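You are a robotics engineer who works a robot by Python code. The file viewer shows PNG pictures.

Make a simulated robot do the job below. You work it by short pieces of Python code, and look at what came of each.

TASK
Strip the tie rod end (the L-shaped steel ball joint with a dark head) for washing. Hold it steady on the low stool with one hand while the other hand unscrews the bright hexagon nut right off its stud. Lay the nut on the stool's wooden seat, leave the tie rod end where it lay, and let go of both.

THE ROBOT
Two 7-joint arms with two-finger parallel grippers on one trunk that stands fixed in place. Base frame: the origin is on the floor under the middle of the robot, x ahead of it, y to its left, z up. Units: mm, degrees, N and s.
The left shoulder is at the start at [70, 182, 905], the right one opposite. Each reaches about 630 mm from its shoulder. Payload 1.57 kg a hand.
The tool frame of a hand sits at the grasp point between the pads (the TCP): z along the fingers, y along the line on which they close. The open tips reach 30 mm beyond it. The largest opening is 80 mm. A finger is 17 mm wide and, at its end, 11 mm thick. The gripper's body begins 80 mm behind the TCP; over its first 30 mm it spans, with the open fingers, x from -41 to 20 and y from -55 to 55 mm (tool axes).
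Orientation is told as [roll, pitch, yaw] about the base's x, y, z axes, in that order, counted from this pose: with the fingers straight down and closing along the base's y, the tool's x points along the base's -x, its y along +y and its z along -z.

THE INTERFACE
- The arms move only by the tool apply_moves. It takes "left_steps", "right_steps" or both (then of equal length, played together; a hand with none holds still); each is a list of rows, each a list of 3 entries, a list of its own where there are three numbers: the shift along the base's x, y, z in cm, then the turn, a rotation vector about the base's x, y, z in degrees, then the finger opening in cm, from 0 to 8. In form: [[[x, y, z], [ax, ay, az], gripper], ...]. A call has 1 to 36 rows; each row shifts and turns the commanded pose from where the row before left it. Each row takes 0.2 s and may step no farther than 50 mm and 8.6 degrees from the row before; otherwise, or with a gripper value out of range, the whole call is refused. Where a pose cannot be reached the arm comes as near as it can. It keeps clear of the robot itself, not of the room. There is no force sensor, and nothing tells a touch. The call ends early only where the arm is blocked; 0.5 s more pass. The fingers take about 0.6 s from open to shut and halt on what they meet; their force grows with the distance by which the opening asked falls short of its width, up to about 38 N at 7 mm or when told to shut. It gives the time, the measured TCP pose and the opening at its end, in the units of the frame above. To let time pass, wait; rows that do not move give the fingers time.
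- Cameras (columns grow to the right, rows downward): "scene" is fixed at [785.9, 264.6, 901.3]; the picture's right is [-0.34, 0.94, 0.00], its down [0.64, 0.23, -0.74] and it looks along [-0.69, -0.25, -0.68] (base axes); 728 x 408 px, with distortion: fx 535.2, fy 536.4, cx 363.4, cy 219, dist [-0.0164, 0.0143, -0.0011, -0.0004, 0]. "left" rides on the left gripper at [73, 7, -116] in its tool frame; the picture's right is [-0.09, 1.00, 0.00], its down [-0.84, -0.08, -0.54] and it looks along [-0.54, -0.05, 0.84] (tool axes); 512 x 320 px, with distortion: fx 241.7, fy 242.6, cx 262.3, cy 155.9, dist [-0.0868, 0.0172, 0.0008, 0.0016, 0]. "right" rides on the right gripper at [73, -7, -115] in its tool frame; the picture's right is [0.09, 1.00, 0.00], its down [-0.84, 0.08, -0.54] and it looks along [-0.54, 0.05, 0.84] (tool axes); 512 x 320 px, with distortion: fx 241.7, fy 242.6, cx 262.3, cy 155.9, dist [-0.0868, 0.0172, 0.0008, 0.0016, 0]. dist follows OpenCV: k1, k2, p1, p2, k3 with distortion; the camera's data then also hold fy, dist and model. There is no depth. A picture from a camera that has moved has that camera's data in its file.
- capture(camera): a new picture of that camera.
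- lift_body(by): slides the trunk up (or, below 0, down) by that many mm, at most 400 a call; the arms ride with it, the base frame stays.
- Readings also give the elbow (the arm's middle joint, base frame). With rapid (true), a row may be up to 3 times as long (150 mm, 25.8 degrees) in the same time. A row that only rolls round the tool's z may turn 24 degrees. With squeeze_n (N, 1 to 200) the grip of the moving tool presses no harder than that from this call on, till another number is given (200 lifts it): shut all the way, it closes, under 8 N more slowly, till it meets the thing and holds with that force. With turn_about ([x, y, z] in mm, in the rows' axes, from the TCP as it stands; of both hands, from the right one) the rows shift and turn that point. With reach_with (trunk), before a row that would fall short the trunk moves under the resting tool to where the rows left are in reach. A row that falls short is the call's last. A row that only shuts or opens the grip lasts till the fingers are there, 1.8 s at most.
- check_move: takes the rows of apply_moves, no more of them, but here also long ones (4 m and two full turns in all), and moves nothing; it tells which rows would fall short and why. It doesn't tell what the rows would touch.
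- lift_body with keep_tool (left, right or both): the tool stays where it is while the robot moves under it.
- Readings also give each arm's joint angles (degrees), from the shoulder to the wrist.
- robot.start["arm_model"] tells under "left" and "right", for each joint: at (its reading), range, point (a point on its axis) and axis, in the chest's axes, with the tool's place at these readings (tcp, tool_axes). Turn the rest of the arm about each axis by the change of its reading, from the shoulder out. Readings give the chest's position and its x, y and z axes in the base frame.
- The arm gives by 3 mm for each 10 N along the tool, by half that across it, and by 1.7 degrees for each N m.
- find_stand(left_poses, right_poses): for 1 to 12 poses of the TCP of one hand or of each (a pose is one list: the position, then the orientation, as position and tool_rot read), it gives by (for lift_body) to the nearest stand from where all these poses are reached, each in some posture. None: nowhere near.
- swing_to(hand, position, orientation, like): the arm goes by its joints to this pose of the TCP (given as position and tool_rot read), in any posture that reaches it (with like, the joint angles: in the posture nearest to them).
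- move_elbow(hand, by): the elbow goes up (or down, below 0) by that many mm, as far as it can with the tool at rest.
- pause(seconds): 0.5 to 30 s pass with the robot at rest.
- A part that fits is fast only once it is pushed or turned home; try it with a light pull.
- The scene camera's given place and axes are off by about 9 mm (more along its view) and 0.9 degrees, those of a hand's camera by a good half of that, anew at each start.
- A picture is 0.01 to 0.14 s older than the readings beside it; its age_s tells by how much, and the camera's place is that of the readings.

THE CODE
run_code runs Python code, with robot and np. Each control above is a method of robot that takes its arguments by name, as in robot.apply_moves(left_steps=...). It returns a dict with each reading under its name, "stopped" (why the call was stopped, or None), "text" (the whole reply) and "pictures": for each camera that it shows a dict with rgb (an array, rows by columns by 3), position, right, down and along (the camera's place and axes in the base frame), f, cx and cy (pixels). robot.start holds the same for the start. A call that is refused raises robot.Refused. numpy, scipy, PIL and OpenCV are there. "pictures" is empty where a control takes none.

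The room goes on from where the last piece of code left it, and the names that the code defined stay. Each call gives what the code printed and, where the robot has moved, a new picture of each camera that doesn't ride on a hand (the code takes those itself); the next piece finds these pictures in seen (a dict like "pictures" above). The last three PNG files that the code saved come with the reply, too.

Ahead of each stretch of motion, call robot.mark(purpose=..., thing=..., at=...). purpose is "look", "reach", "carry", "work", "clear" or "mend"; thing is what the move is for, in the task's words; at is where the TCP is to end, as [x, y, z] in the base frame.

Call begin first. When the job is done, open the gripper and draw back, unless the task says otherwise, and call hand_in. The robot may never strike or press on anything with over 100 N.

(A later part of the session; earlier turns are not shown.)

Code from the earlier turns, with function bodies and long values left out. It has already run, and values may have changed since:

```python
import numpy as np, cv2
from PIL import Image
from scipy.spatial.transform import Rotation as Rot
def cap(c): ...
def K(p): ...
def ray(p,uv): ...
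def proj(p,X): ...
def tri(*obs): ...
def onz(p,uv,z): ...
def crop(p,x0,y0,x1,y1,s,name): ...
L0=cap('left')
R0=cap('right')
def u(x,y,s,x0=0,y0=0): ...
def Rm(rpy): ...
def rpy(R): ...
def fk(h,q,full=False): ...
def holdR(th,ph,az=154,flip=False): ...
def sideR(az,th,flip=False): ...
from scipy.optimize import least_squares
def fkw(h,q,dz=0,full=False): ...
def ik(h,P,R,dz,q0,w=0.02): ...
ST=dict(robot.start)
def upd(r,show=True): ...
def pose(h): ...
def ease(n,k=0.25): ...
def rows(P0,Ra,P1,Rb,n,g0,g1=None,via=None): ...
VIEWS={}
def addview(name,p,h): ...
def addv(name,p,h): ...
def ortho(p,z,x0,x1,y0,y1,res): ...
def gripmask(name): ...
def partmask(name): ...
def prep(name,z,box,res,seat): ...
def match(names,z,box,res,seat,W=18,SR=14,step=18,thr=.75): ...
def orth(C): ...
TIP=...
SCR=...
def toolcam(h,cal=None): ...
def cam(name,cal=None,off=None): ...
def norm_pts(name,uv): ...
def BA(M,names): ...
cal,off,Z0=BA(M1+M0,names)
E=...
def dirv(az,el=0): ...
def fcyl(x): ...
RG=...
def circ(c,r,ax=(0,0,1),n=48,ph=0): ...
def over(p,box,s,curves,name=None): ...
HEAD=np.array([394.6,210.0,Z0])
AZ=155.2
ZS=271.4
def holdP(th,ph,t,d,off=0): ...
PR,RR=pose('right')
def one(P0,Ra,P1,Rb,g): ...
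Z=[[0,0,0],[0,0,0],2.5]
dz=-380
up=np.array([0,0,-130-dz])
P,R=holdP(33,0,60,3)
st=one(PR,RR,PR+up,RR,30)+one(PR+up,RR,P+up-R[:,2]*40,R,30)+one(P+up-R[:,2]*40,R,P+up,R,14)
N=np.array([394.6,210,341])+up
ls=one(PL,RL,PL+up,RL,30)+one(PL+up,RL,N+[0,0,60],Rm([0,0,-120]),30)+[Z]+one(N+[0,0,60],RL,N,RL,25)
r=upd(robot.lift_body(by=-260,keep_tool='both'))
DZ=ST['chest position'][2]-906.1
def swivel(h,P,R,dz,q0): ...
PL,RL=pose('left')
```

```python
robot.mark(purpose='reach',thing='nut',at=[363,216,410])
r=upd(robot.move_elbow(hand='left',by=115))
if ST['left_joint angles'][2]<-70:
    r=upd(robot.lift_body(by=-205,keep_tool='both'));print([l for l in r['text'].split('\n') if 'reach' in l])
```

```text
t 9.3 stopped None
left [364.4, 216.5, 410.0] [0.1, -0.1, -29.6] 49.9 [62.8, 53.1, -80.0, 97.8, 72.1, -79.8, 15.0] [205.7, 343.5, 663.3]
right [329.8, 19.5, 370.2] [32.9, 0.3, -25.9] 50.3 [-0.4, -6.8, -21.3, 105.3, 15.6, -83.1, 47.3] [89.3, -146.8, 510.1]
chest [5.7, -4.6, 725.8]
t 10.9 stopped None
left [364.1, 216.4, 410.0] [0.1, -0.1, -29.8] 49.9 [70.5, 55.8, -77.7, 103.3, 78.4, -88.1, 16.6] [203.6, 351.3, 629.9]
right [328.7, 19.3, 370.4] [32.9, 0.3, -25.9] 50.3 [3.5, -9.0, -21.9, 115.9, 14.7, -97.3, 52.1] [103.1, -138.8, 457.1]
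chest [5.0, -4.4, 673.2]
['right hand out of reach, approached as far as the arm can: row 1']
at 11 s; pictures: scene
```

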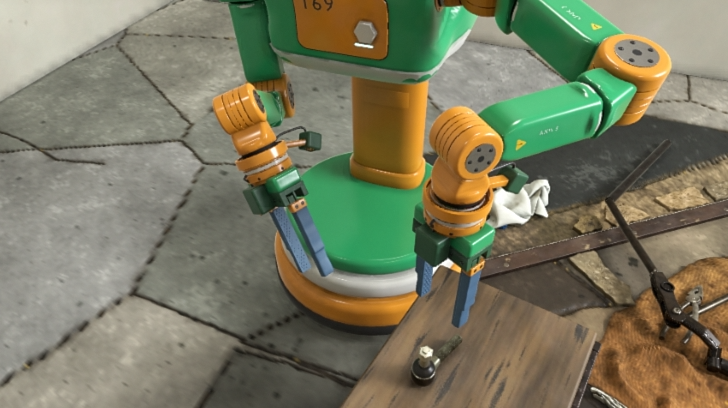

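```python
def ease(n,k=0.2,m=.35):
    t=(np.arange(n)+.5)/n;v=np.minimum(1,np.minimum(t,1-t)/k+m);return np.r_[0,np.cumsum(v)/v.sum()]
PL,RL=pose('left');PR,RR=pose('right')
ls=rows(PL,RL,[394.6,210,385],Rm([0,0,-174]),20,50,50)
for i,s_ in enumerate(ls): s_[2]=5.0 if i<10 else 3.2
rs=rows(PR,RR,[322,125,335+155],holdR(33,0,AZ),20,50,50)
for i,s_ in enumerate(rs): s_[2]=5.0 if i<10 else 2.2
print(max(np.linalg.norm(s_[1]) for s_ in ls))
t=robot.check_move(left_steps=ls,right_steps=rs)['text'];print(t)
if t.startswith('every'):
    robot.mark(purpose='reach',thing='nut and tie rod end',at=[394.6,210,385])
    r=upd(robot.apply_moves(left_steps=ls,right_steps=rs))
    L3=cap('left');R3=cap('right');addv('L3',L3,'left');addv('R3',R3,'right')
    crop(L3,0,0,512,320,2,'l.png');crop(R3,0,0,512,320,2,'r.png')
```

```text
7.8583169184040305
every row is in reach
t 16.1 stopped None
left [395.3, 210.6, 384.6] [-0.2, 0.0, -174.2] 32.1 [73.3, 47.8, -85.2, 89.3, 78.5, -81.9, -132.3] [228.6, 327.7, 626.3]
right [321.1, 125.8, 489.0] [33.0, 0.0, -24.9] 22.3 [48.6, -8.9, -55.3, 106.8, 37.6, -101.4, 105.0] [237.6, -132.6, 540.8]
chest [5.6, -3.8, 671.9]
at 16 s; pictures: scene, l.png, r.png
```

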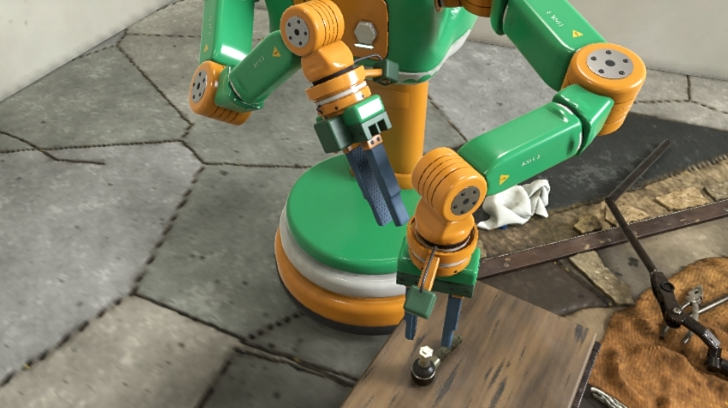

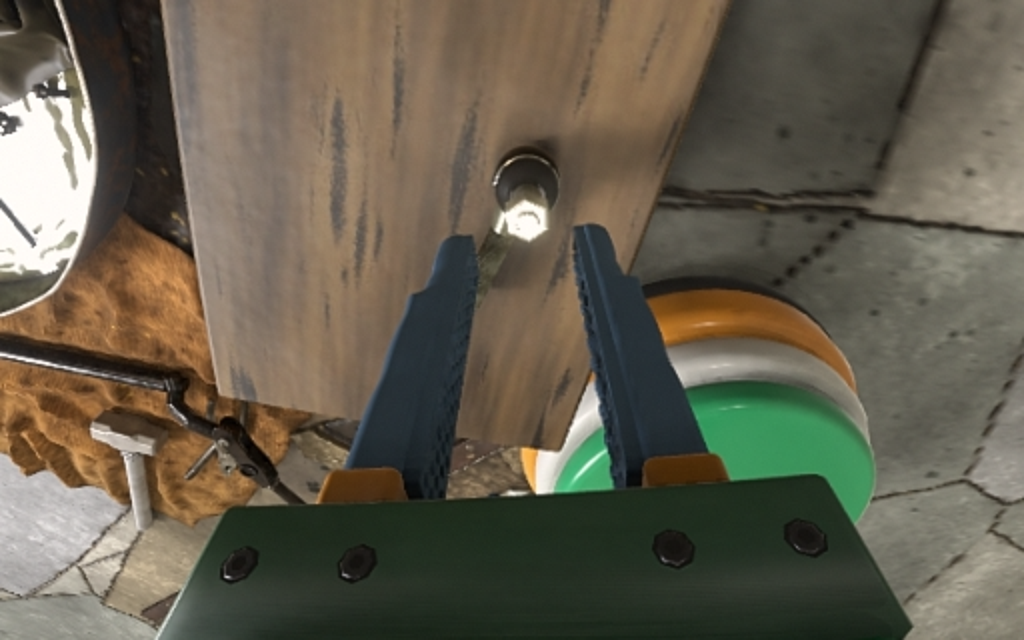

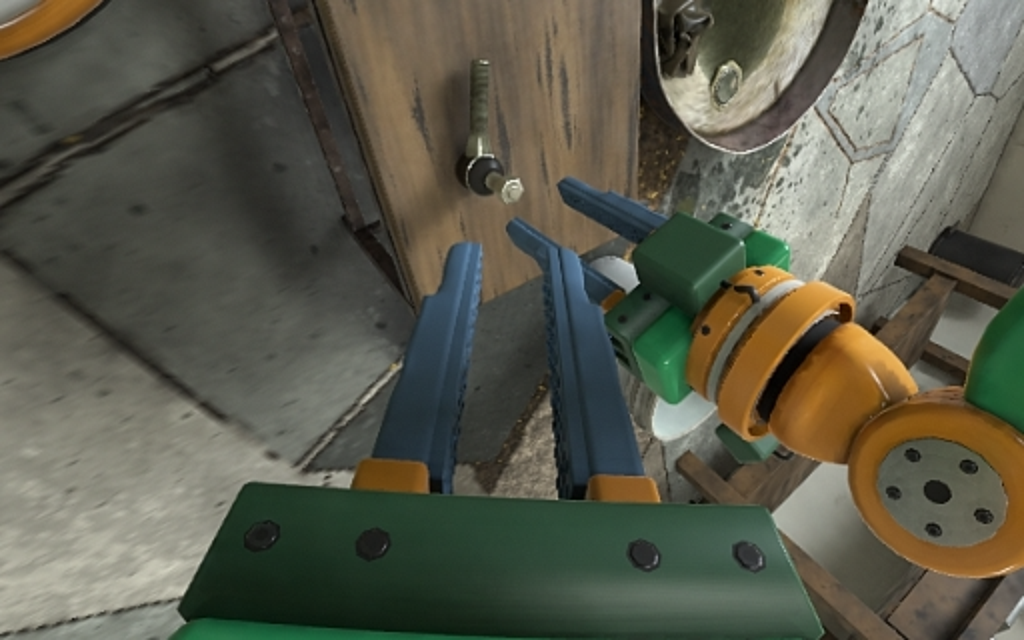

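```python
robot.mark(purpose='reach',thing='tie rod end',at=[321,126,337])
r=upd(robot.lift_body(by=-152,keep_tool='left'));print([l for l in r['text'].split('\n') if 'reach' in l])
L4=cap('left');R4=cap('right');addv('L4',L4,'left');addv('R4',R4,'right')
crop(L4,0,0,512,320,2,'l.png');crop(R4,0,0,512,320,2,'r.png')
```

```text
t 18.9 stopped None
left [394.2, 210.3, 385.0] [-0.2, 0.1, -174.1] 32.1 [94.8, 47.5, -77.9, 89.8, 92.9, -105.2, -131.2] [234.4, 327.9, 543.0]
right [321.5, 126.8, 337.0] [33.1, 0.1, -25.0] 22.3 [48.8, -8.3, -55.8, 106.6, 38.0, -100.5, 105.1] [237.3, -131.3, 392.8]
chest [3.0, -3.4, 523.0]
[]
at 19 s; pictures: scene, l.png, r.png
```

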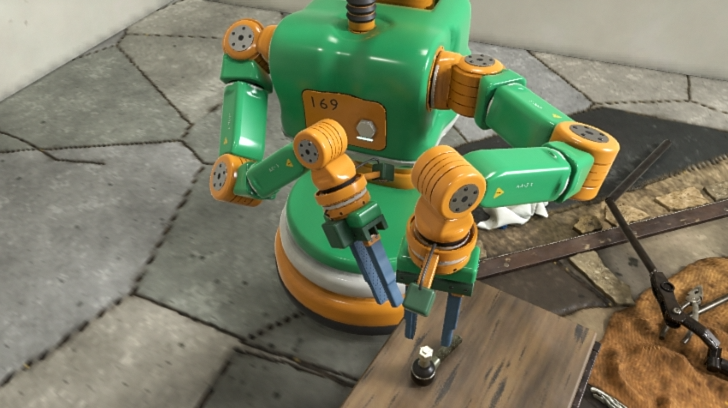

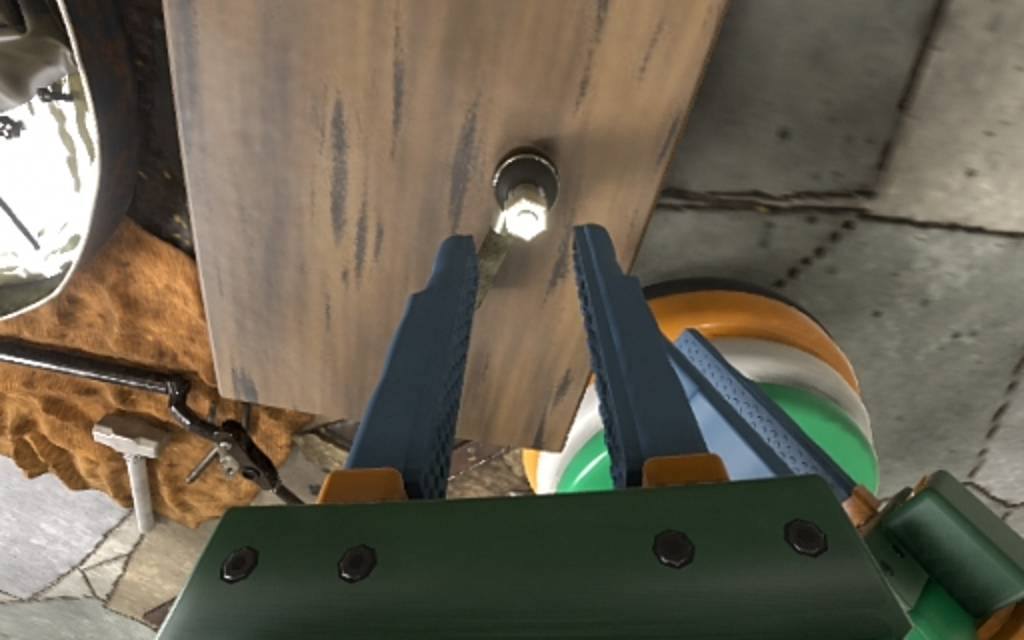

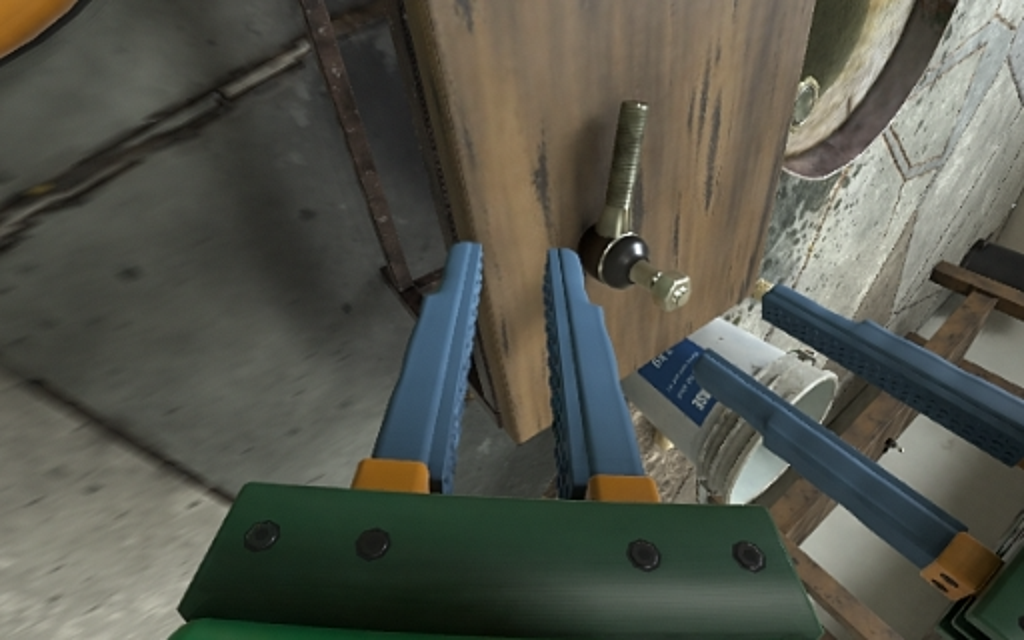

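```python
names=list(VIEWS)
M1=match(names,Z0,(150,590,80,470),1,True,SR=5,step=20,thr=.75)
M0=match(names,-3,(-200,1100,-700,500),3,False,W=14,SR=5,step=30,thr=.75)
print(len(M1),len(M0))
cal,off,Z0=BA(M1+M0,names);CAL=cal;OFF=off
def model(nz=0,ph=6):
    a=dirv(AZ);X=np.r_[HEAD[:2],ZS]
    return [circ([*HEAD[:2],ZS+9.7],15)]+[circ(X+a*t,6.7,a) for t in(28,50,77)]+[circ([*HEAD[:2],z+nz],9.24,n=6,ph=ph) for z in(311,320.3)]+[circ([*HEAD[:2],ZS+51.5],4)]
over(cam('L4'),(230,65,300,150),11,model(),'l.png');over(cam('R4'),(280,40,355,165),8,model(),'r.png');
crop(L4,230,65,300,150,11,'s.png')
```

```text
1065 551
[0.14, 0.24, 0.81, 0.95]
tips/screws [ 0.7 -0.   0.9 -0.5 -0.8  0.3 -0.5  0.5  0.1  0.3 -0.1  0.1  0.2 -0.3
 -0.4  0.2  0.8 -0.1  0.1  0.4 -0.8 -0.1 -0.2 -0.2 -0.2 -0.3  0.3  0.2
 -0.1  0.1  0.4 -0.1]
{'scene': array([ 8.99, -2.45,  2.6 , -0.02, -0.46, -0.36]), 'left': array([-1.16,  2.83, -2.73, -0.14,  0.26, -0.11]), 'right': array([  4.39,  -0.61, -11.57,  -0.13,  -0.21,   0.91])} [259.44   8.15  28.69  20.22 -89.84  32.67  17.94  -2.36] [0.16 0.3  0.54 0.05 0.06 0.06 0.12 0.32 0.57 0.06 0.05 0.06 0.5  0.13
 0.53 1.05 0.82 0.63 0.35 0.76]
{'L0': [-0.07, 0.1, 0.01, 0.03, -0.03, 0.12], 'L1': [-0.66, -0.67, -0.56, 0.08, 0.04, 0.03], 'L2': [0.82, -0.07, 0.3, 0.0, -0.09, 0.01], 'R0': [0.43, 0.35, 0.7, 0.05, -0.02, 0.01], 'R1': [-0.27, 0.37, 0.06, -0.02, 0.0, 0.03], 'R2': [0.06, -0.18, -0.31, 0.01, -0.01, -0.02], 'L3': [-0.45, 0.16, -0.63, -0.11, 0.24, -0.18], 'R3': [-0.09, -0.26, 0.19, -0.09, 0.01, -0.05], 'L4': [0.41, -0.41, -0.63, 0.06, -0.17, 0.0], 'R4': [-1.05, -0.01, -0.64, 0.05, -0.05, 0.11]}
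at 19 s; pictures: l.png, r.png, s.png
```

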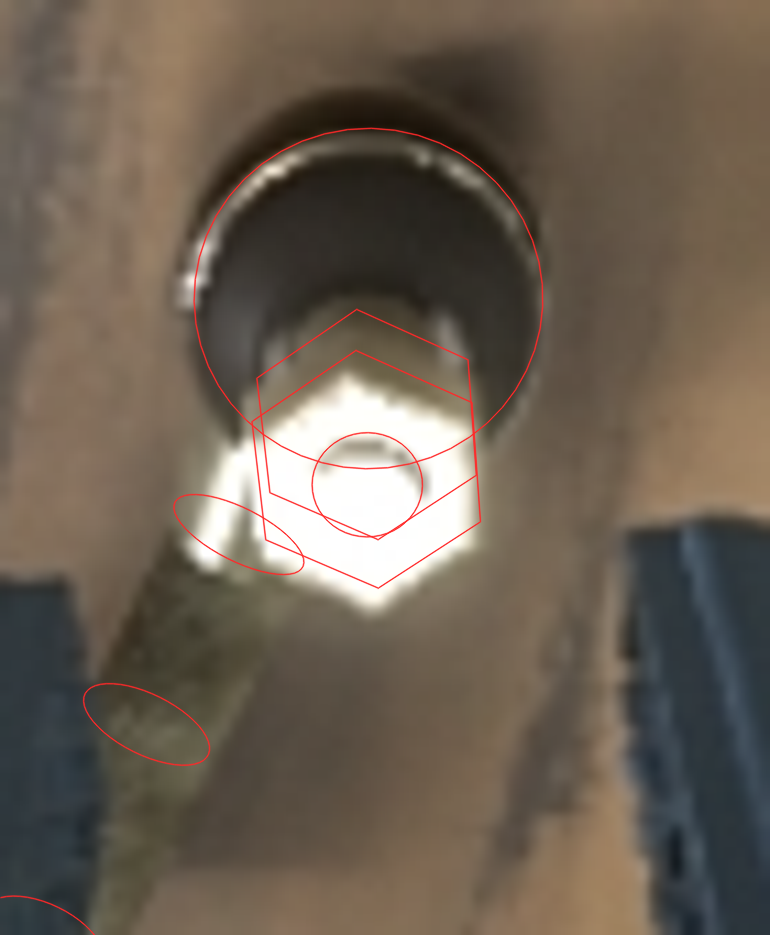

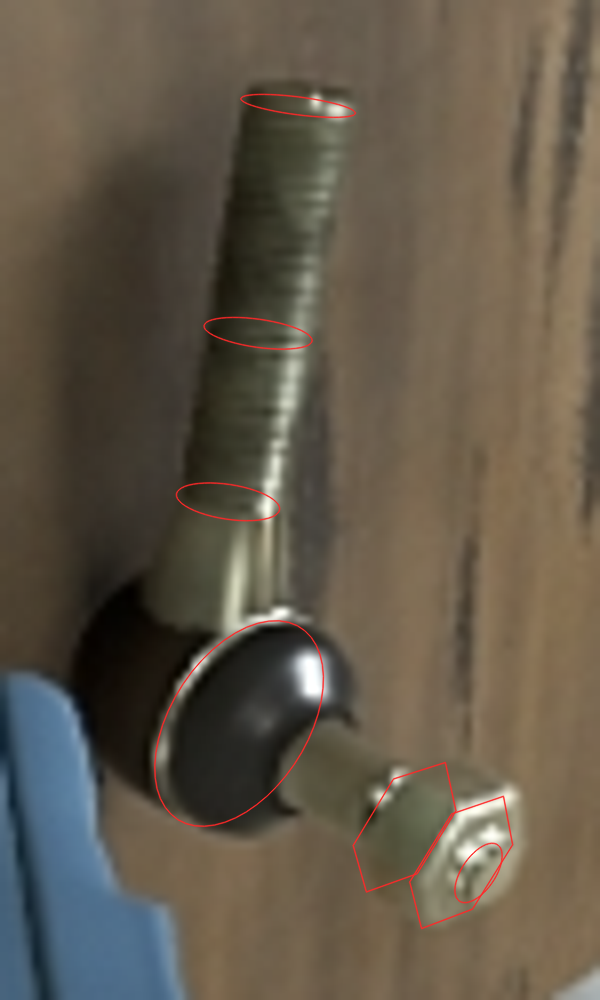

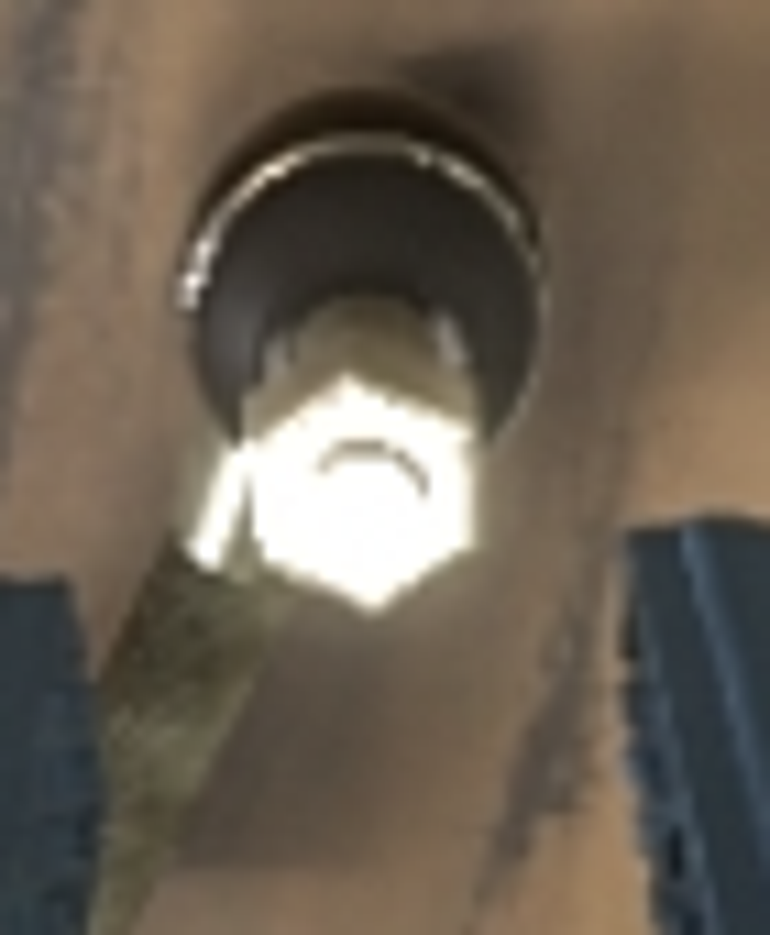

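```python
E+=[('R4',u(x,y,8,280,40)) for x,y in((240,130),(215,300),(187,470),(351,130),(318,310),(287,470))]
s=least_squares(fcyl,[230,270,154,0,7]);print('shank',s.x.round(2),s.fun.round(1));SH=s.x
RG+=[('L4',u(x,y,11,230,65)) for x,y in((188,295),(215,225),(272,172),(360,141),(425,155),(515,215),(545,290))]+[('R4',u(x,y,8,280,40)) for x,y in((160,755),(172,715),(205,660),(240,628),(283,614))]
s=least_squares(lambda x:[np.linalg.norm(onz(cam(n),uv,x[2])[:2]-x[:2])-x[3] for n,uv in RG],[393,210,282,15]);print('ring',s.x.round(2),s.fun.round(1));RING=s.x
NC={'L2':[u(x,y,8,235,22) for x,y in((265,778),(343,760),(395,815),(366,880),(290,893),(240,835))],'L4':[u(x,y,11,230,65) for x,y in((347,375),(470,428),(474,547),(372,611),(258,560),(250,445))]}
cen={n:np.mean(v,0) for n,v in NC.items()}
X,e=tri((cam('L2'),cen['L2']),(cam('L4'),cen['L4']),(cam('R4'),u(470,860,8,280,40)),(cam('R2'),u(693,812,11,320,0)));print('nut top',X,e)
for n in NC:
    c=np.array([onz(cam(n),uv,X[2])[:2] for uv in NC[n]]);m=c.mean(0);print(n,m.round(1),np.linalg.norm(c-m,axis=1).round(1),(np.degrees(np.arctan2(*(c-m).T[::-1]))%60).round())
a=dirv(SH[2],SH[3]);p0=np.array([350,SH[0],SH[1]]);t0=(RING[:2]-p0[:2])@a[:2];print('axis at head',(p0+a*t0).round(1),'at 60',(p0+a*(t0+60)).round(1))
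crop(L0,180,100,340,150,6,'l.png');crop(R0,180,110,340,160,6,'r.png');
Image.fromarray(np.vstack([np.array(Image.fromarray(p['rgb'][y:y+50,215:310]).resize((950,500),Image.BICUBIC)) for p,y in((L4,100),(R4,110))])).save('s.png')
```

```text
shank [230.07 272.56 155.29  -0.3    6.3 ] [-0.5  0.1  0.4  0.3  0.7  0.4  0.1  0.3 -0.3  0.2  0.1  0.3 -0.  -0.5
 -0.  -1.  -0.1  0.3 -0.4 -0.4  0.2 -0.   0.1 -0.1 -0.  -0.2]
ring [393.56 210.26 282.5   15.16] [-0.6 -0.   0.   0.1  0.2 -0.2 -0.1 -0.1 -0.1 -0.1 -0.2  0.  -0.1  0.1
 -0.  -0.2  0.1  0.  -0.2 -0.   0.1 -0.1 -0.3  0.1 -0.2  0.4  0.4  0.2
 -0.1 -0.   0.3  0.3]
nut top [393.3 210.4 321.8] [0.2, 0.1, 0.4, 0.5]
L2 [393.6 210.5] [8.9 9.1 9.4 9.3 9.2 9.1] [9. 7. 5. 7. 6. 1.]
L4 [393.3 210.3] [9.2 9.4 9.2 9.2 9.2 9. ] [7. 4. 5. 6. 4. 5.]
axis at head [393.5 210.1 272.8] at 60 [339.  235.1 272.5]
at 19 s; pictures: l.png, r.png, s.png
```

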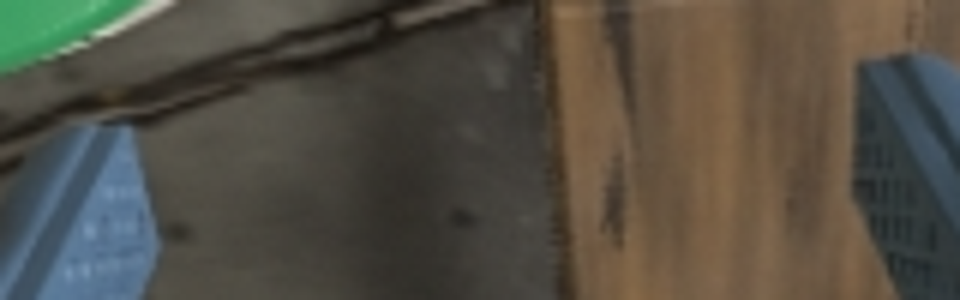

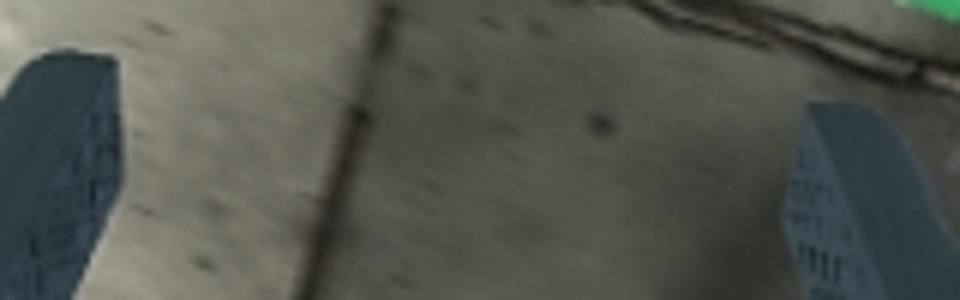

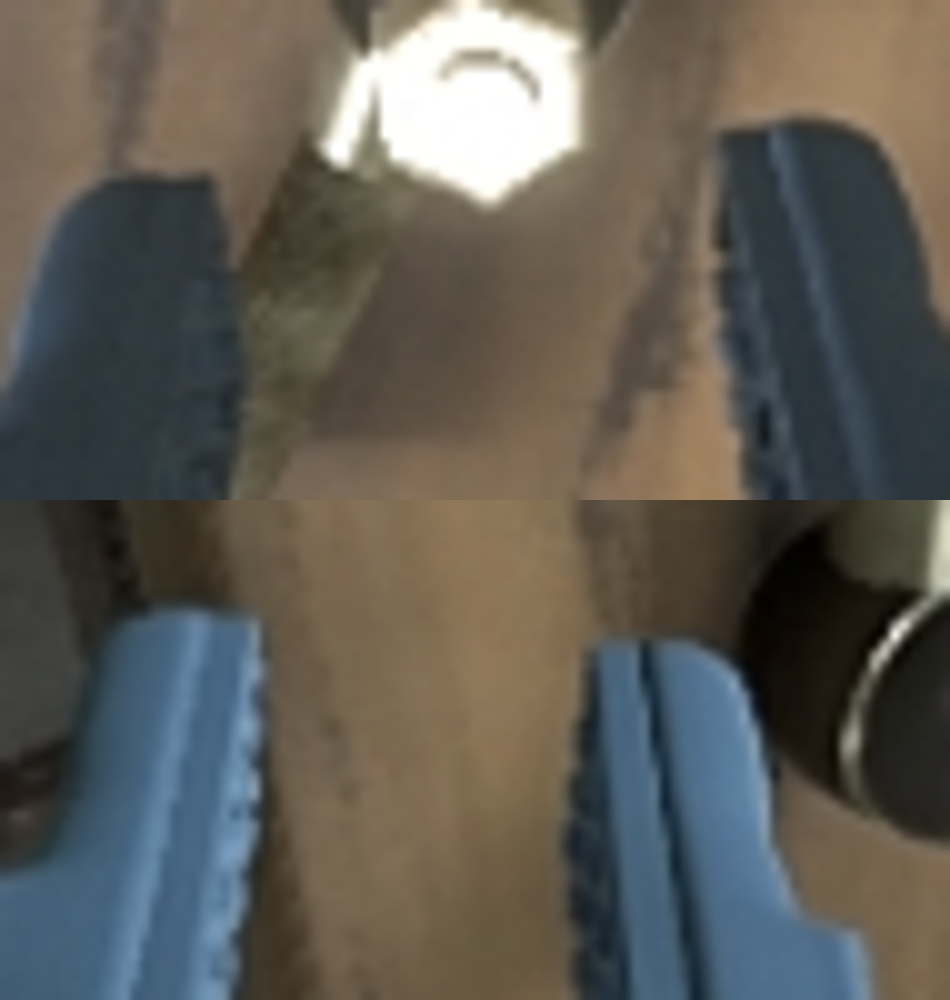

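```python
TIP2={'left':[(80.1,u(130,125,6,180,100),u(858,60,6,180,100)),(32.05,u(213,180,10,215,100),u(722,133,10,215,100))],
      'right':[(79.9,u(118,60,6,180,110),u(808,102,6,180,110)),(22.2,u(258,120,10,215,110),u(595,148,10,215,110))]}
def BA(M,names):
    G={}
    for m in M: G.setdefault((m[0],m[2],m[5]),[]).append(m)
    G={k:(norm_pts(k[0],[m[1] for m in v]),norm_pts(k[1],[m[3] for m in v]),np.array([m[4] for m in v])) for k,v in G.items()}
    hn=[n for n in names if n[0]!='S']
    def unpack(x):
        cal={'scene':x[:6],'left':x[6:12],'right':x[12:18]};off={n:x[28+6*i:34+6*i] for i,n in enumerate(hn)};return cal,off
    def f(x,parts=False):
        cal,off=unpack(x);z0,w,zt,sx,sz,sa,sb,zf,pl,pr_=x[18:28];cs={n:cam(n,cal,off) for n in names};r1=[];r0=[]
        def hit(n,d,z):
            p=cs[n];D=d@np.array([p['right'],p['down'],p['along']]);return p['position'][:2]+D[:,:2]*((z-p['position'][2])/D[:,2])[:,None]
        for (a,b,seat),(da,db,Wt) in G.items():
            z=z0 if seat else zf;e=np.einsum('nij,nj->ni',Wt,hit(a,da,z)-hit(b,db,z))
            e=e/np.sqrt(np.sqrt(1+(e**2).sum(1)/2))[:,None]
            (r1 if seat else r0).append(e.ravel()*.5)
        rt=[]
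        for h,g,pd in(('left',25,pl),('right',25.1,pr_)):
            q=toolcam(h,cal);g=g+pd
            rt.append(((proj(q,[[w,-g,zt],[-w,-g,zt],[w,g,zt],[-w,g,zt]])-TIP[h])/np.array([[.4],[1],[.4],[1]])).ravel())
            for G_,a_,b_ in TIP2[h]: rt.append(((proj(q,[[w,-G_/2-pd,zt],[w,G_/2+pd,zt]])-[a_,b_])/.4).ravel())
            rt.append(((proj(q,[[sx,y,sz] for y in(-sa,-sb,sb,sa)])-SCR[h])/.5).ravel())
        pr=[x[:3]/6,x[3:6]/.6,x[6:9]/[3,3,6],x[9:12]/.4,x[12:15]/[3,3,6],x[15:18]/.4,[(w-8.3)/.5,(zt-30)/.4,(sx-20)/2,zf/2,(pl-pr_)/.25]]+[np.r_[o[:3]/.5,o[3:]/.1] for o in off.values()]
        if parts: return [np.concatenate(t) for t in(r1,r0,rt,pr)]
        return np.concatenate(r1+r0+rt+pr)
    x0=np.r_[CAL['scene'],CAL['left'],CAL['right'],Z0,8.3,30,20,-88,33,19,0,.7,.7,np.zeros(6*len(hn))]
    s=least_squares(f,x0);cal,off=unpack(s.x);sd=np.sqrt(np.diag(np.linalg.inv(s.jac.T@s.jac)))
    pp=f(s.x,True);print([round(float(np.sqrt((t**2).mean())),2) for t in pp])
    print({k:v.round(2) for k,v in cal.items()},s.x[18:28].round(2),sd[18:28].round(2));print({k:v.round(2).tolist() for k,v in off.items()})
    return cal,off,s.x[18]
cal,off,Z0=BA(M1+M0,names);CAL=cal;OFF=off
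def refit():
    global SH,RING,HEAD,ZS,AZ,NUTZ
    s=least_squares(fcyl,[230,270,154,0,7]);SH=s.x;print('shank',SH.round(2))
    s=least_squares(lambda x:[np.linalg.norm(onz(cam(n),uv,x[2])[:2]-x[:2])-x[3] for n,uv in RG],[393,210,282,15]);RING=s.x;print('ring',RING.round(2))
    X,e=tri((cam('L2'),cen['L2']),(cam('L4'),cen['L4']),(cam('R4'),u(470,860,8,280,40)),(cam('R2'),u(693,812,11,320,0)));print('nut top',X,e);NUTZ=X[2]
    HEAD=np.r_[(RING[:2]+X[:2])/2,Z0];ZS=SH[1];AZ=SH[2];print(HEAD,ZS,AZ)
refit()
```

```text
[0.14, 0.24, 0.52, 0.86]
{'scene': array([ 8.41, -3.03,  0.8 ,  0.  , -0.41, -0.33]), 'left': array([-1.04,  2.69, -4.02, -0.16,  0.21, -0.06]), 'right': array([  4.51,  -0.93, -13.17,  -0.14,  -0.25,   0.96])} [259.81   8.08  29.67  19.96 -90.23  33.39  18.33  -2.41   0.94   0.9 ] [0.47 0.17 0.36 0.91 0.72 0.56 0.31 0.73 0.14 0.14]
{'L0': [0.02, 0.02, -0.34, 0.04, -0.02, 0.12], 'L1': [-0.71, -0.33, -0.61, 0.09, 0.05, 0.04], 'L2': [0.76, 0.15, 0.47, 0.01, -0.08, 0.02], 'R0': [0.4, 0.15, 0.46, 0.06, -0.01, 0.01], 'R1': [-0.22, 0.57, 0.18, -0.07, 0.02, 0.03], 'R2': [-0.01, -0.02, 0.0, -0.03, 0.0, -0.03], 'L3': [-0.56, 0.56, -0.2, -0.14, 0.25, -0.19], 'R3': [0.12, -0.09, 0.4, -0.14, 0.03, -0.05], 'L4': [0.29, -0.01, -0.2, 0.03, -0.16, -0.01], 'R4': [-0.91, 0.12, -0.19, 0.01, -0.04, 0.1]}
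shank [230.14 272.95 155.22  -0.3    6.31]
ring [393.38 210.37 282.92  15.23]
nut top [393.2 210.6 322.2] [0.2, 0.2, 0.4, 0.6]
[393.29048747 210.48322036 259.80998751] 272.9488976849683 155.22409045187462
at 19 s; pictures: none, as the robot has not moved
```

```python
def holdP(th,ph,t,d,off=0):
    R=holdR(th,ph,AZ);X=np.r_[HEAD[:2],ZS]+dirv(AZ)*t
    return X+R[:,2]*(d-29.8)+R[:,1]*off,R
PR,RR=pose('right');P,R=holdP(33,0,61,-9,2)
rs=rows(PR,RR,P,R,8,22,22,via=P-R[:,2]*32)
t=robot.check_move(right_steps=rs+one(P,R,holdP(33,0,61,4)[0],R,22))['text'];print(t,P)
if t.startswith('every'):
    robot.mark(purpose='reach',thing='tie rod end',at=holdP(33,0,61,3.2)[0].tolist())
    r=upd(robot.apply_moves(right_steps=rs));CR=(P,R)
    L5=cap('left');R5=cap('right');S5=cap('scene');addv('L5',L5,'left');addv('R5',R5,'right');addv('S5',S5,'scene')
    def fing(h,g,P=None,R=None):
        if P is None:P,R=pose(h)
        return [P+np.array([[8.3,s*g/2,30],[8.3,s*(g/2+11),30],[-8.3,s*(g/2+11),30],[-8.3,s*g/2,30],[8.3,s*g/2,30],[8.3,s*g/2,10]])@R.T for s in(-1,1)]
    def model(nz=0,ph=5.5):
        a=dirv(AZ);X=np.r_[HEAD[:2],ZS]
        return [circ([*HEAD[:2],ZS+10],15.2)]+[circ(X+a*t,6.3,a) for t in(28,53,69,77)]+[circ([*HEAD[:2],z+nz],9.24,n=6,ph=ph) for z in(NUTZ-9.5,NUTZ)]
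    cv_=model()+fing('right',22)
    over(cam('R5'),(200,70,340,220),6,cv_,'r.png');over(cam('S5'),(395,295,485,395),9,cv_,'s.png');crop(L5,0,0,512,320,2,'l.png')
```

```text
every row is in reach [329.75243942 218.3825868  306.57859379]
t 21.5 stopped None
left [394.3, 210.4, 384.5] [-0.2, 0.1, -174.1] 32.1 [95.0, 47.4, -77.8, 89.7, 93.0, -105.4, -131.1] [234.1, 330.3, 540.3]
right [329.3, 219.3, 306.1] [33.1, -0.2, -24.6] 22.3 [72.4, -20.9, -82.4, 72.1, 54.9, -68.3, 116.8] [257.6, -83.0, 463.4]
chest [5.2, -2.5, 521.6]
at 22 s; pictures: scene, r.png, s.png, l.png
```

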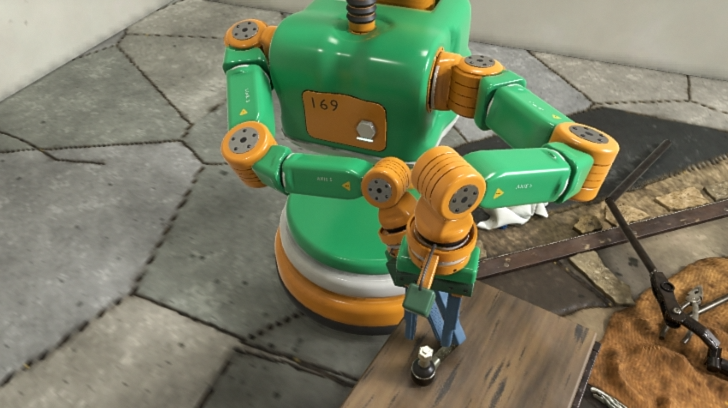

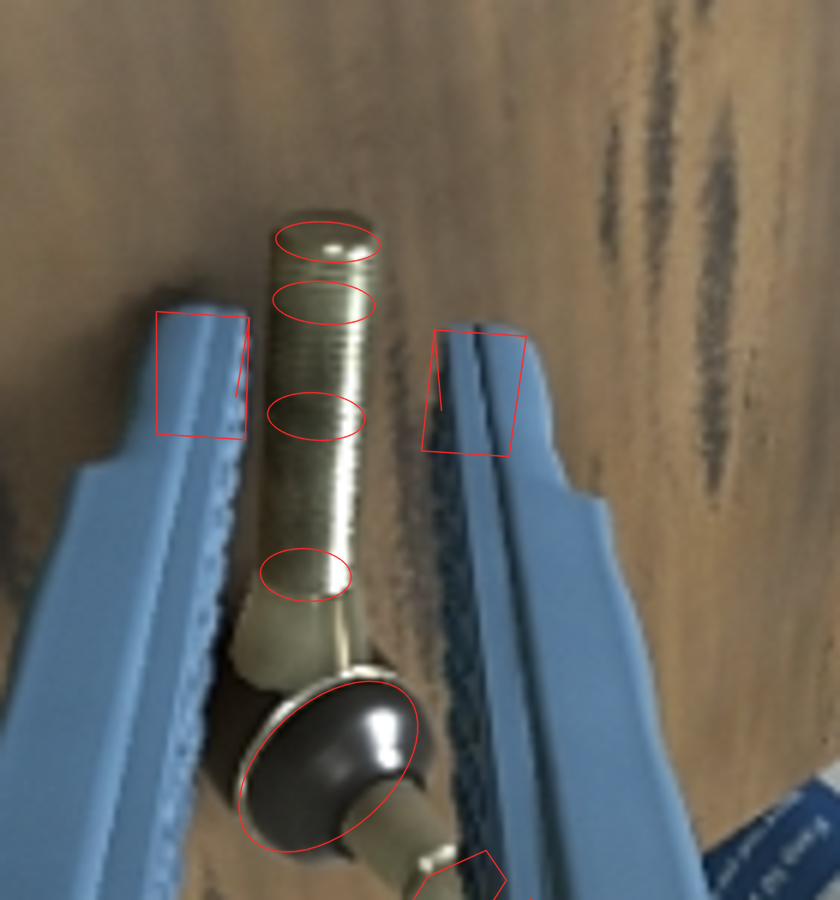

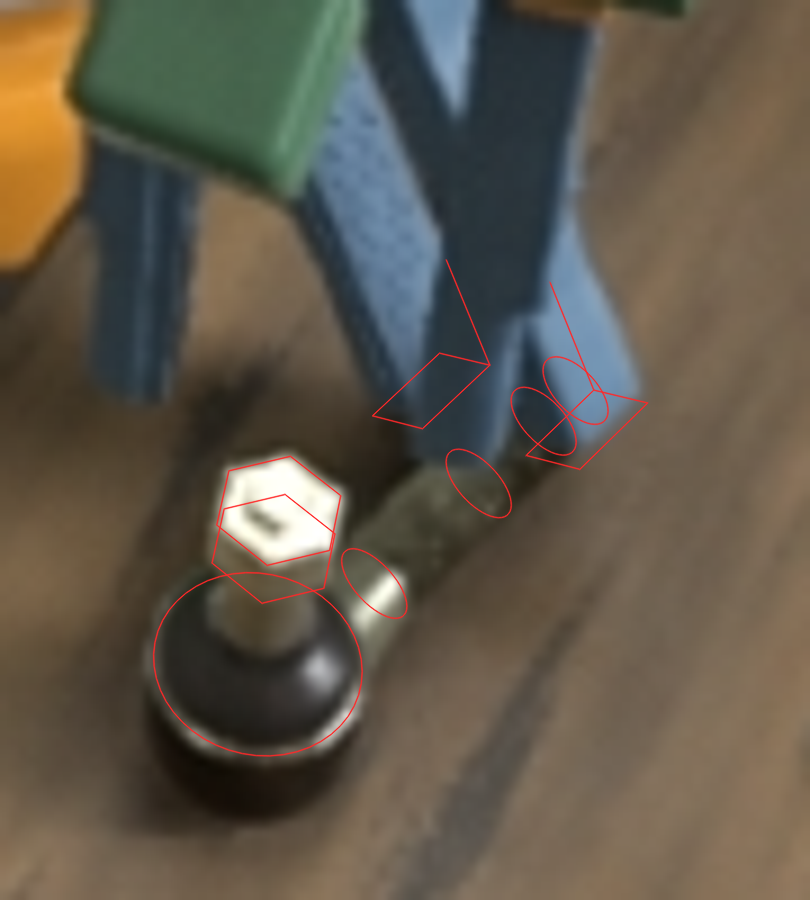

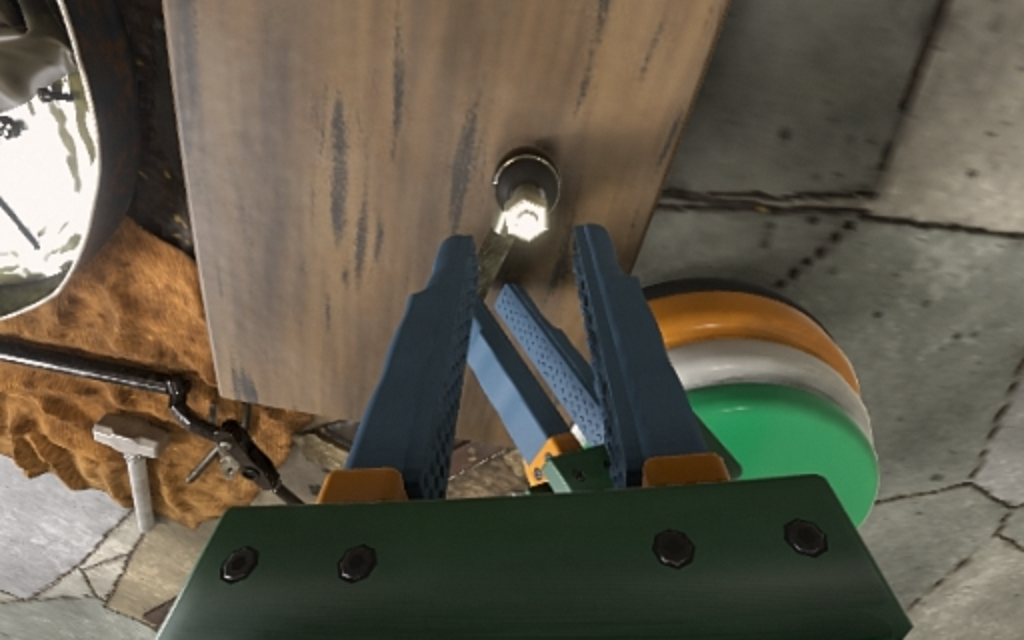

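```python
def onplane(p,uv,ax,val):
    o,d=ray(p,uv);return o+d*(val-o[ax])/d[ax]
tc=toolcam('right')
ys=[np.mean([onplane(tc,u(x,y,6,200,70),2,38.8)[1] for x,y in pr]) for pr in(((269,300),(375,304)),((263,430),(366,434)))]
print('shank y in tool',np.round(ys,2),'finger mid',np.mean([onplane(tc,uv,2,29.7)[1] for uv in TIP2['right'][1][1:]]).round(2))
offnow=-float(np.mean(ys));R=CR[1]
def step(d,g,rv=(0,0,0)): return [(np.array(d,float)/10).tolist(),list(map(float,rv)),g/10]
way=[(-9,offnow,22),(-5,2,22),(-1,2,22),(1.4,2,22),(2.2,1,18),(2.2,1,18),(3.1,0,14.5),(3.1,0,14.5),(3.1,0,0),(3.1,0,0),(3.1,0,0)]
rs=[step(R[:,2]*(b[0]-a_[0])+R[:,1]*(b[1]-a_[1]),b[2]) for a_,b in zip(way,way[1:])]
PL=np.array([394.6,210.3,384.7]);RL=Rm([-0.2,0.1,-174.1]);TL=np.r_[HEAD[:2],343.0]
ls=rows(PL,RL,TL,Rm([0,0,-174.5]),7,32,32)+[step([0,0,0],32)]*3
t=robot.check_move(left_steps=ls,right_steps=rs)['text'];print(t)
if t.startswith('every') and abs(offnow-2)<2:
    robot.mark(purpose='reach',thing='tie rod end',at=holdP(33,0,61,3.1)[0].tolist())
    r=upd(robot.apply_moves(left_steps=ls,right_steps=rs))
    L6=cap('left');R6=cap('right');S6=cap('scene');addv('L6',L6,'left');addv('R6',R6,'right');addv('S6',S6,'scene')
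    cv_=model()+fing('right',ST['right_finger_gap'])+fing('left',32)
    over(cam('R6'),(200,90,380,240),6,cv_,'r.png');over(cam('S6'),(395,295,485,395),9,cv_,'s.png');over(cam('L6'),(210,70,330,180),8,cv_,'l.png')
```

```text
shank y in tool [-2.85 -2.78] finger mid 0.1
every row is in reach
t 24.2 stopped None
left [393.6, 210.6, 344.1] [0.2, -0.1, -174.5] 32.1 [88.6, 49.3, -79.3, 92.4, 89.7, -99.2, -131.6] [226.9, 334.1, 520.2]
right [331.3, 222.0, 294.2] [32.9, -0.4, -24.6] 13.3 [70.9, -22.0, -83.5, 69.2, 54.0, -66.5, 115.7] [253.1, -79.3, 457.3]
chest [5.2, -2.5, 521.6]
at 24 s; pictures: scene, r.png, s.png, l.png
```

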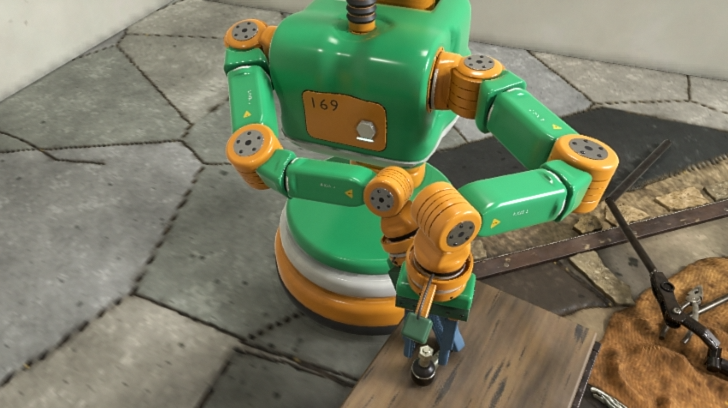

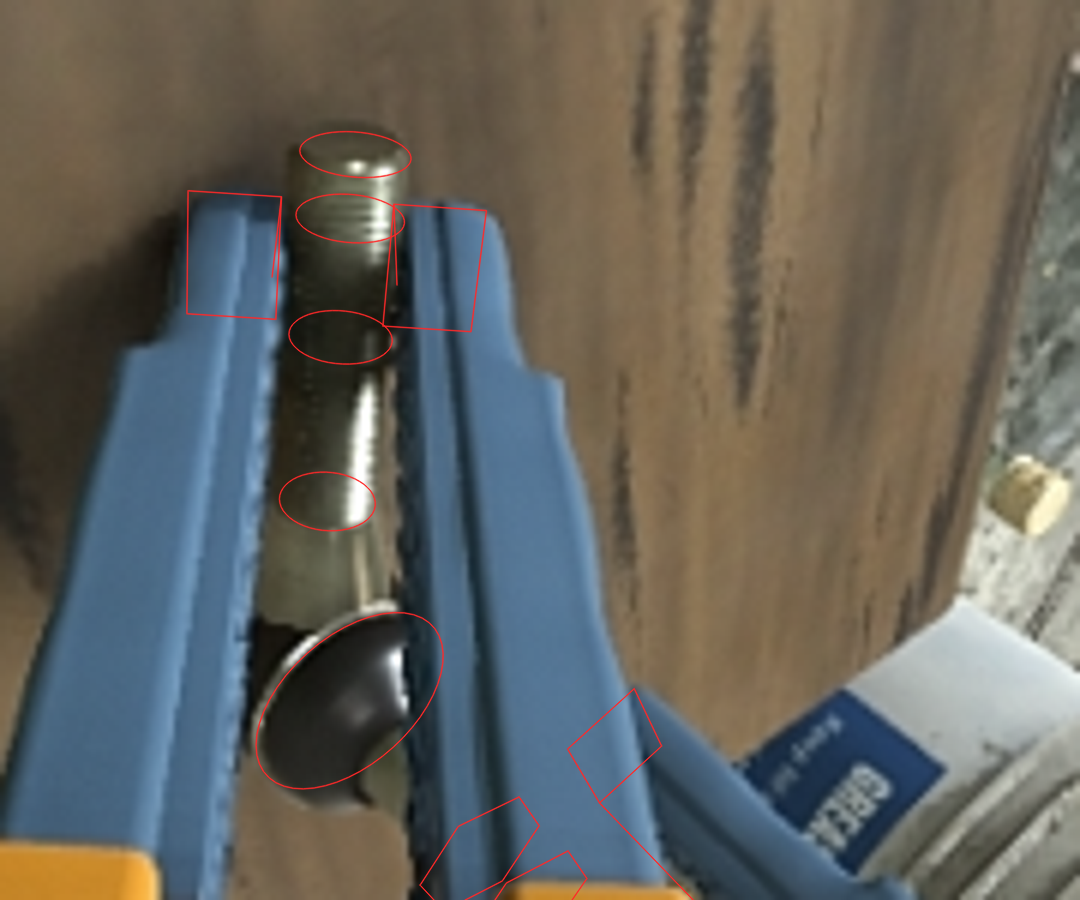

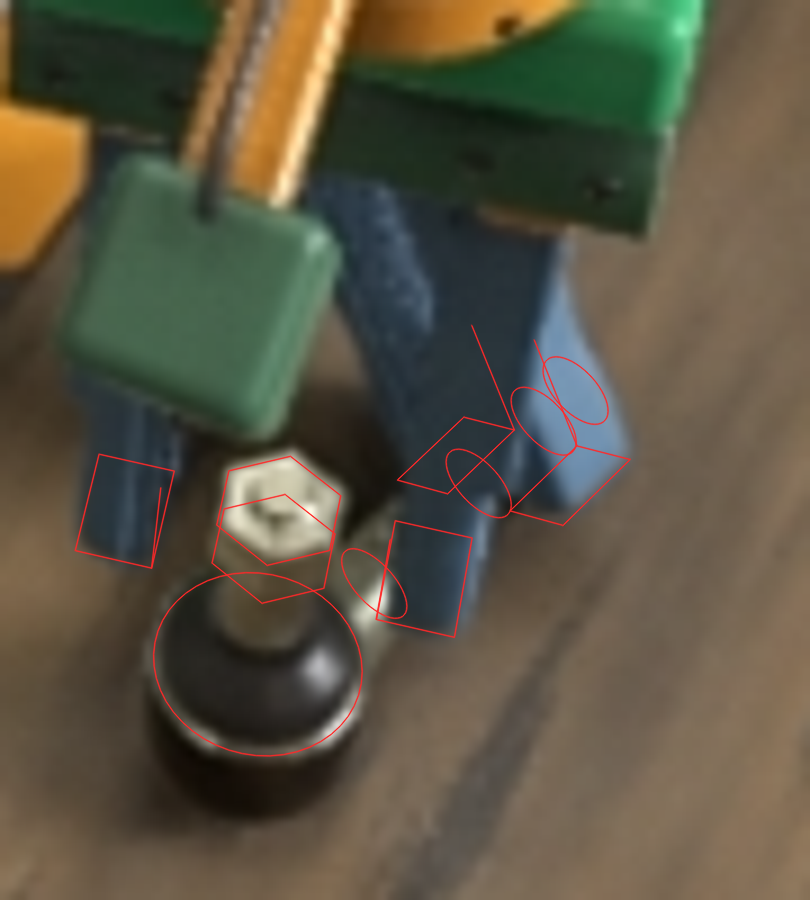

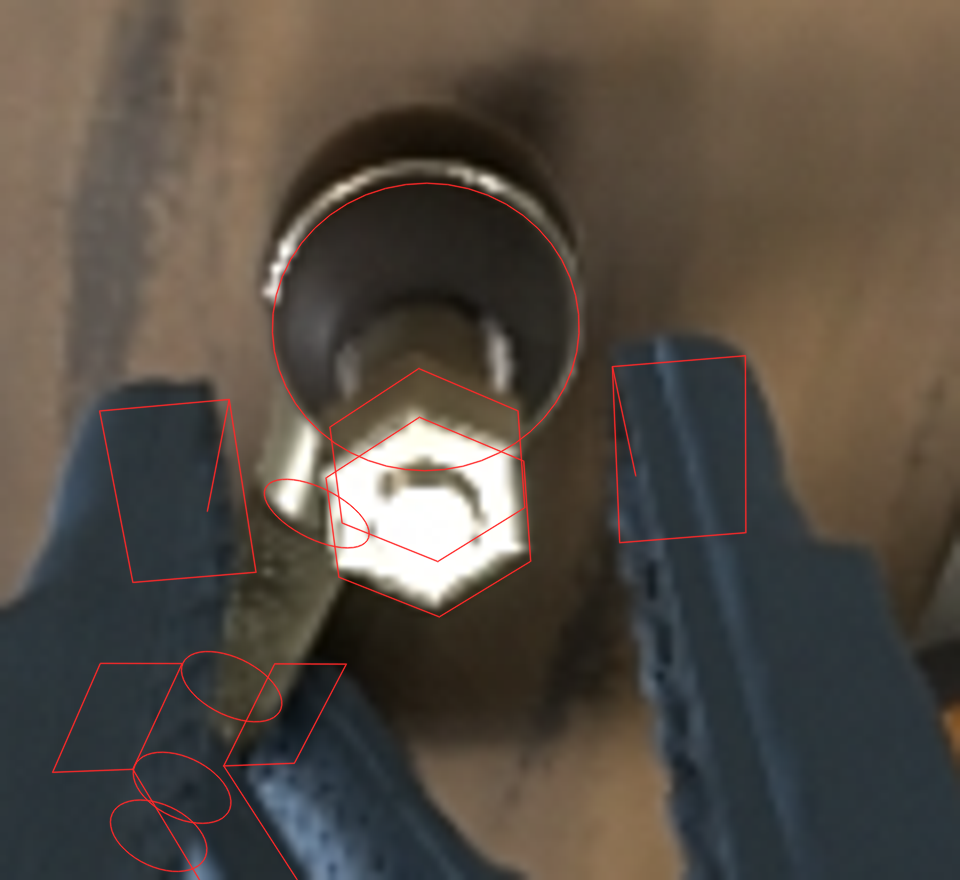

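```python
tl=toolcam('left')
cs=[u(x,y,8,210,70) for x,y in((420,410),(516,455),(524,550),(435,600),(340,565),(332,470))]
for zt in(20.3,21.3,22.3):
    c=np.array([onplane(tl,uv,2,zt)[:2] for uv in cs]);m=c.mean(0);print(zt,m.round(2),np.linalg.norm(c-m,axis=1).round(1),((np.degrees(np.arctan2(*(c-m).T[::-1]))+30)%60-30).round())
rg=[u(x,y,8,210,70) for x,y in((272,290),(290,240),(340,188),(420,163),(487,183),(545,225),(580,310))]
s=least_squares(lambda x:[np.linalg.norm(onplane(tl,uv,2,60.6)[:2]-x[:2])-x[2] for uv in rg],[0,0,15]);print('ring',s.x.round(2))
print('finger mid',np.mean([onplane(tl,uv,2,29.7) for uv in TIP2['left'][1][1:]],0).round(2))
P,R=pose('left');print((R.T@(L6['position']-P)).round(2))
print(tri((cam('S6'),u(280,506,9,395,295)),(cam('L6'),np.mean(cs,0))))
```

```text
20.3 [-0.77  0.44] [8.9 8.6 8.8 8.5 8.9 8.5] [ 1.  0.  0.  1. -0.  0.]
21.3 [-1.29  0.4 ] [9.  8.7 8.9 8.6 9.  8.6] [ 1.  0.  0.  1. -0.  0.]
22.3 [-1.81  0.35] [9.  8.8 8.9 8.7 9.1 8.7] [ 1.  0.  0.  1. -0.  0.]
ring [-0.34  0.23 15.36]
finger mid [ 7.98e+00 -2.00e-02  2.97e+01]
[  74.04    6.74 -113.41]
(array([398.4, 211. , 330.4]), [0.4, 0.4])
at 24 s; pictures: none, as the robot has not moved
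```

```python
TURN=[8,14,20,23,23,23,23,22,16,8]
ls=[step([-0.7,-0.35,-0.4],21),step([0,0,0],0)]+[step([0,0,0],0,[0,0,a_]) for a_ in TURN]
t=robot.check_move(left_steps=ls)['text'];print(t)
def look(tag=''):
    global Lc,Rc,Sc
    Lc=cap('left');Rc=cap('right');Sc=cap('scene')
    a_=np.array(Image.fromarray(Lc['rgb'][80:180,212:312]).resize((700,700),Image.BICUBIC))
    b_=np.array(Image.fromarray(Sc['rgb'][325:395,392:462]).resize((700,700),Image.BICUBIC))
    Image.fromarray(np.hstack([a_,b_])).save('a%s.png'%tag)
    HIST.append((ST['clock'],Lc,Rc,Sc,dict(ST)))
HIST=[]
if t.startswith('every'):
    robot.mark(purpose='work',thing='nut',at=[392.7,210.1,343])
    r=upd(robot.apply_moves(left_steps=ls));look()
    crop(Lc,0,0,512,320,2,'l.png');crop(Rc,0,0,512,320,2,'r.png')
```

```text
every row is in reach
t 27.4 stopped None
left [393.3, 210.5, 344.2] [-0.2, 0.3, 5.4] 18.4 [86.9, 49.0, -76.8, 92.2, 88.7, -100.4, 48.2] [227.0, 331.4, 515.2]
right [331.5, 221.8, 294.7] [33.0, -0.1, -24.4] 13.3 [70.9, -21.9, -83.3, 69.0, 54.3, -66.4, 115.2] [253.1, -79.3, 457.3]
chest [4.7, -2.9, 521.1]
at 27 s; pictures: scene, a.png, l.png, r.png
```

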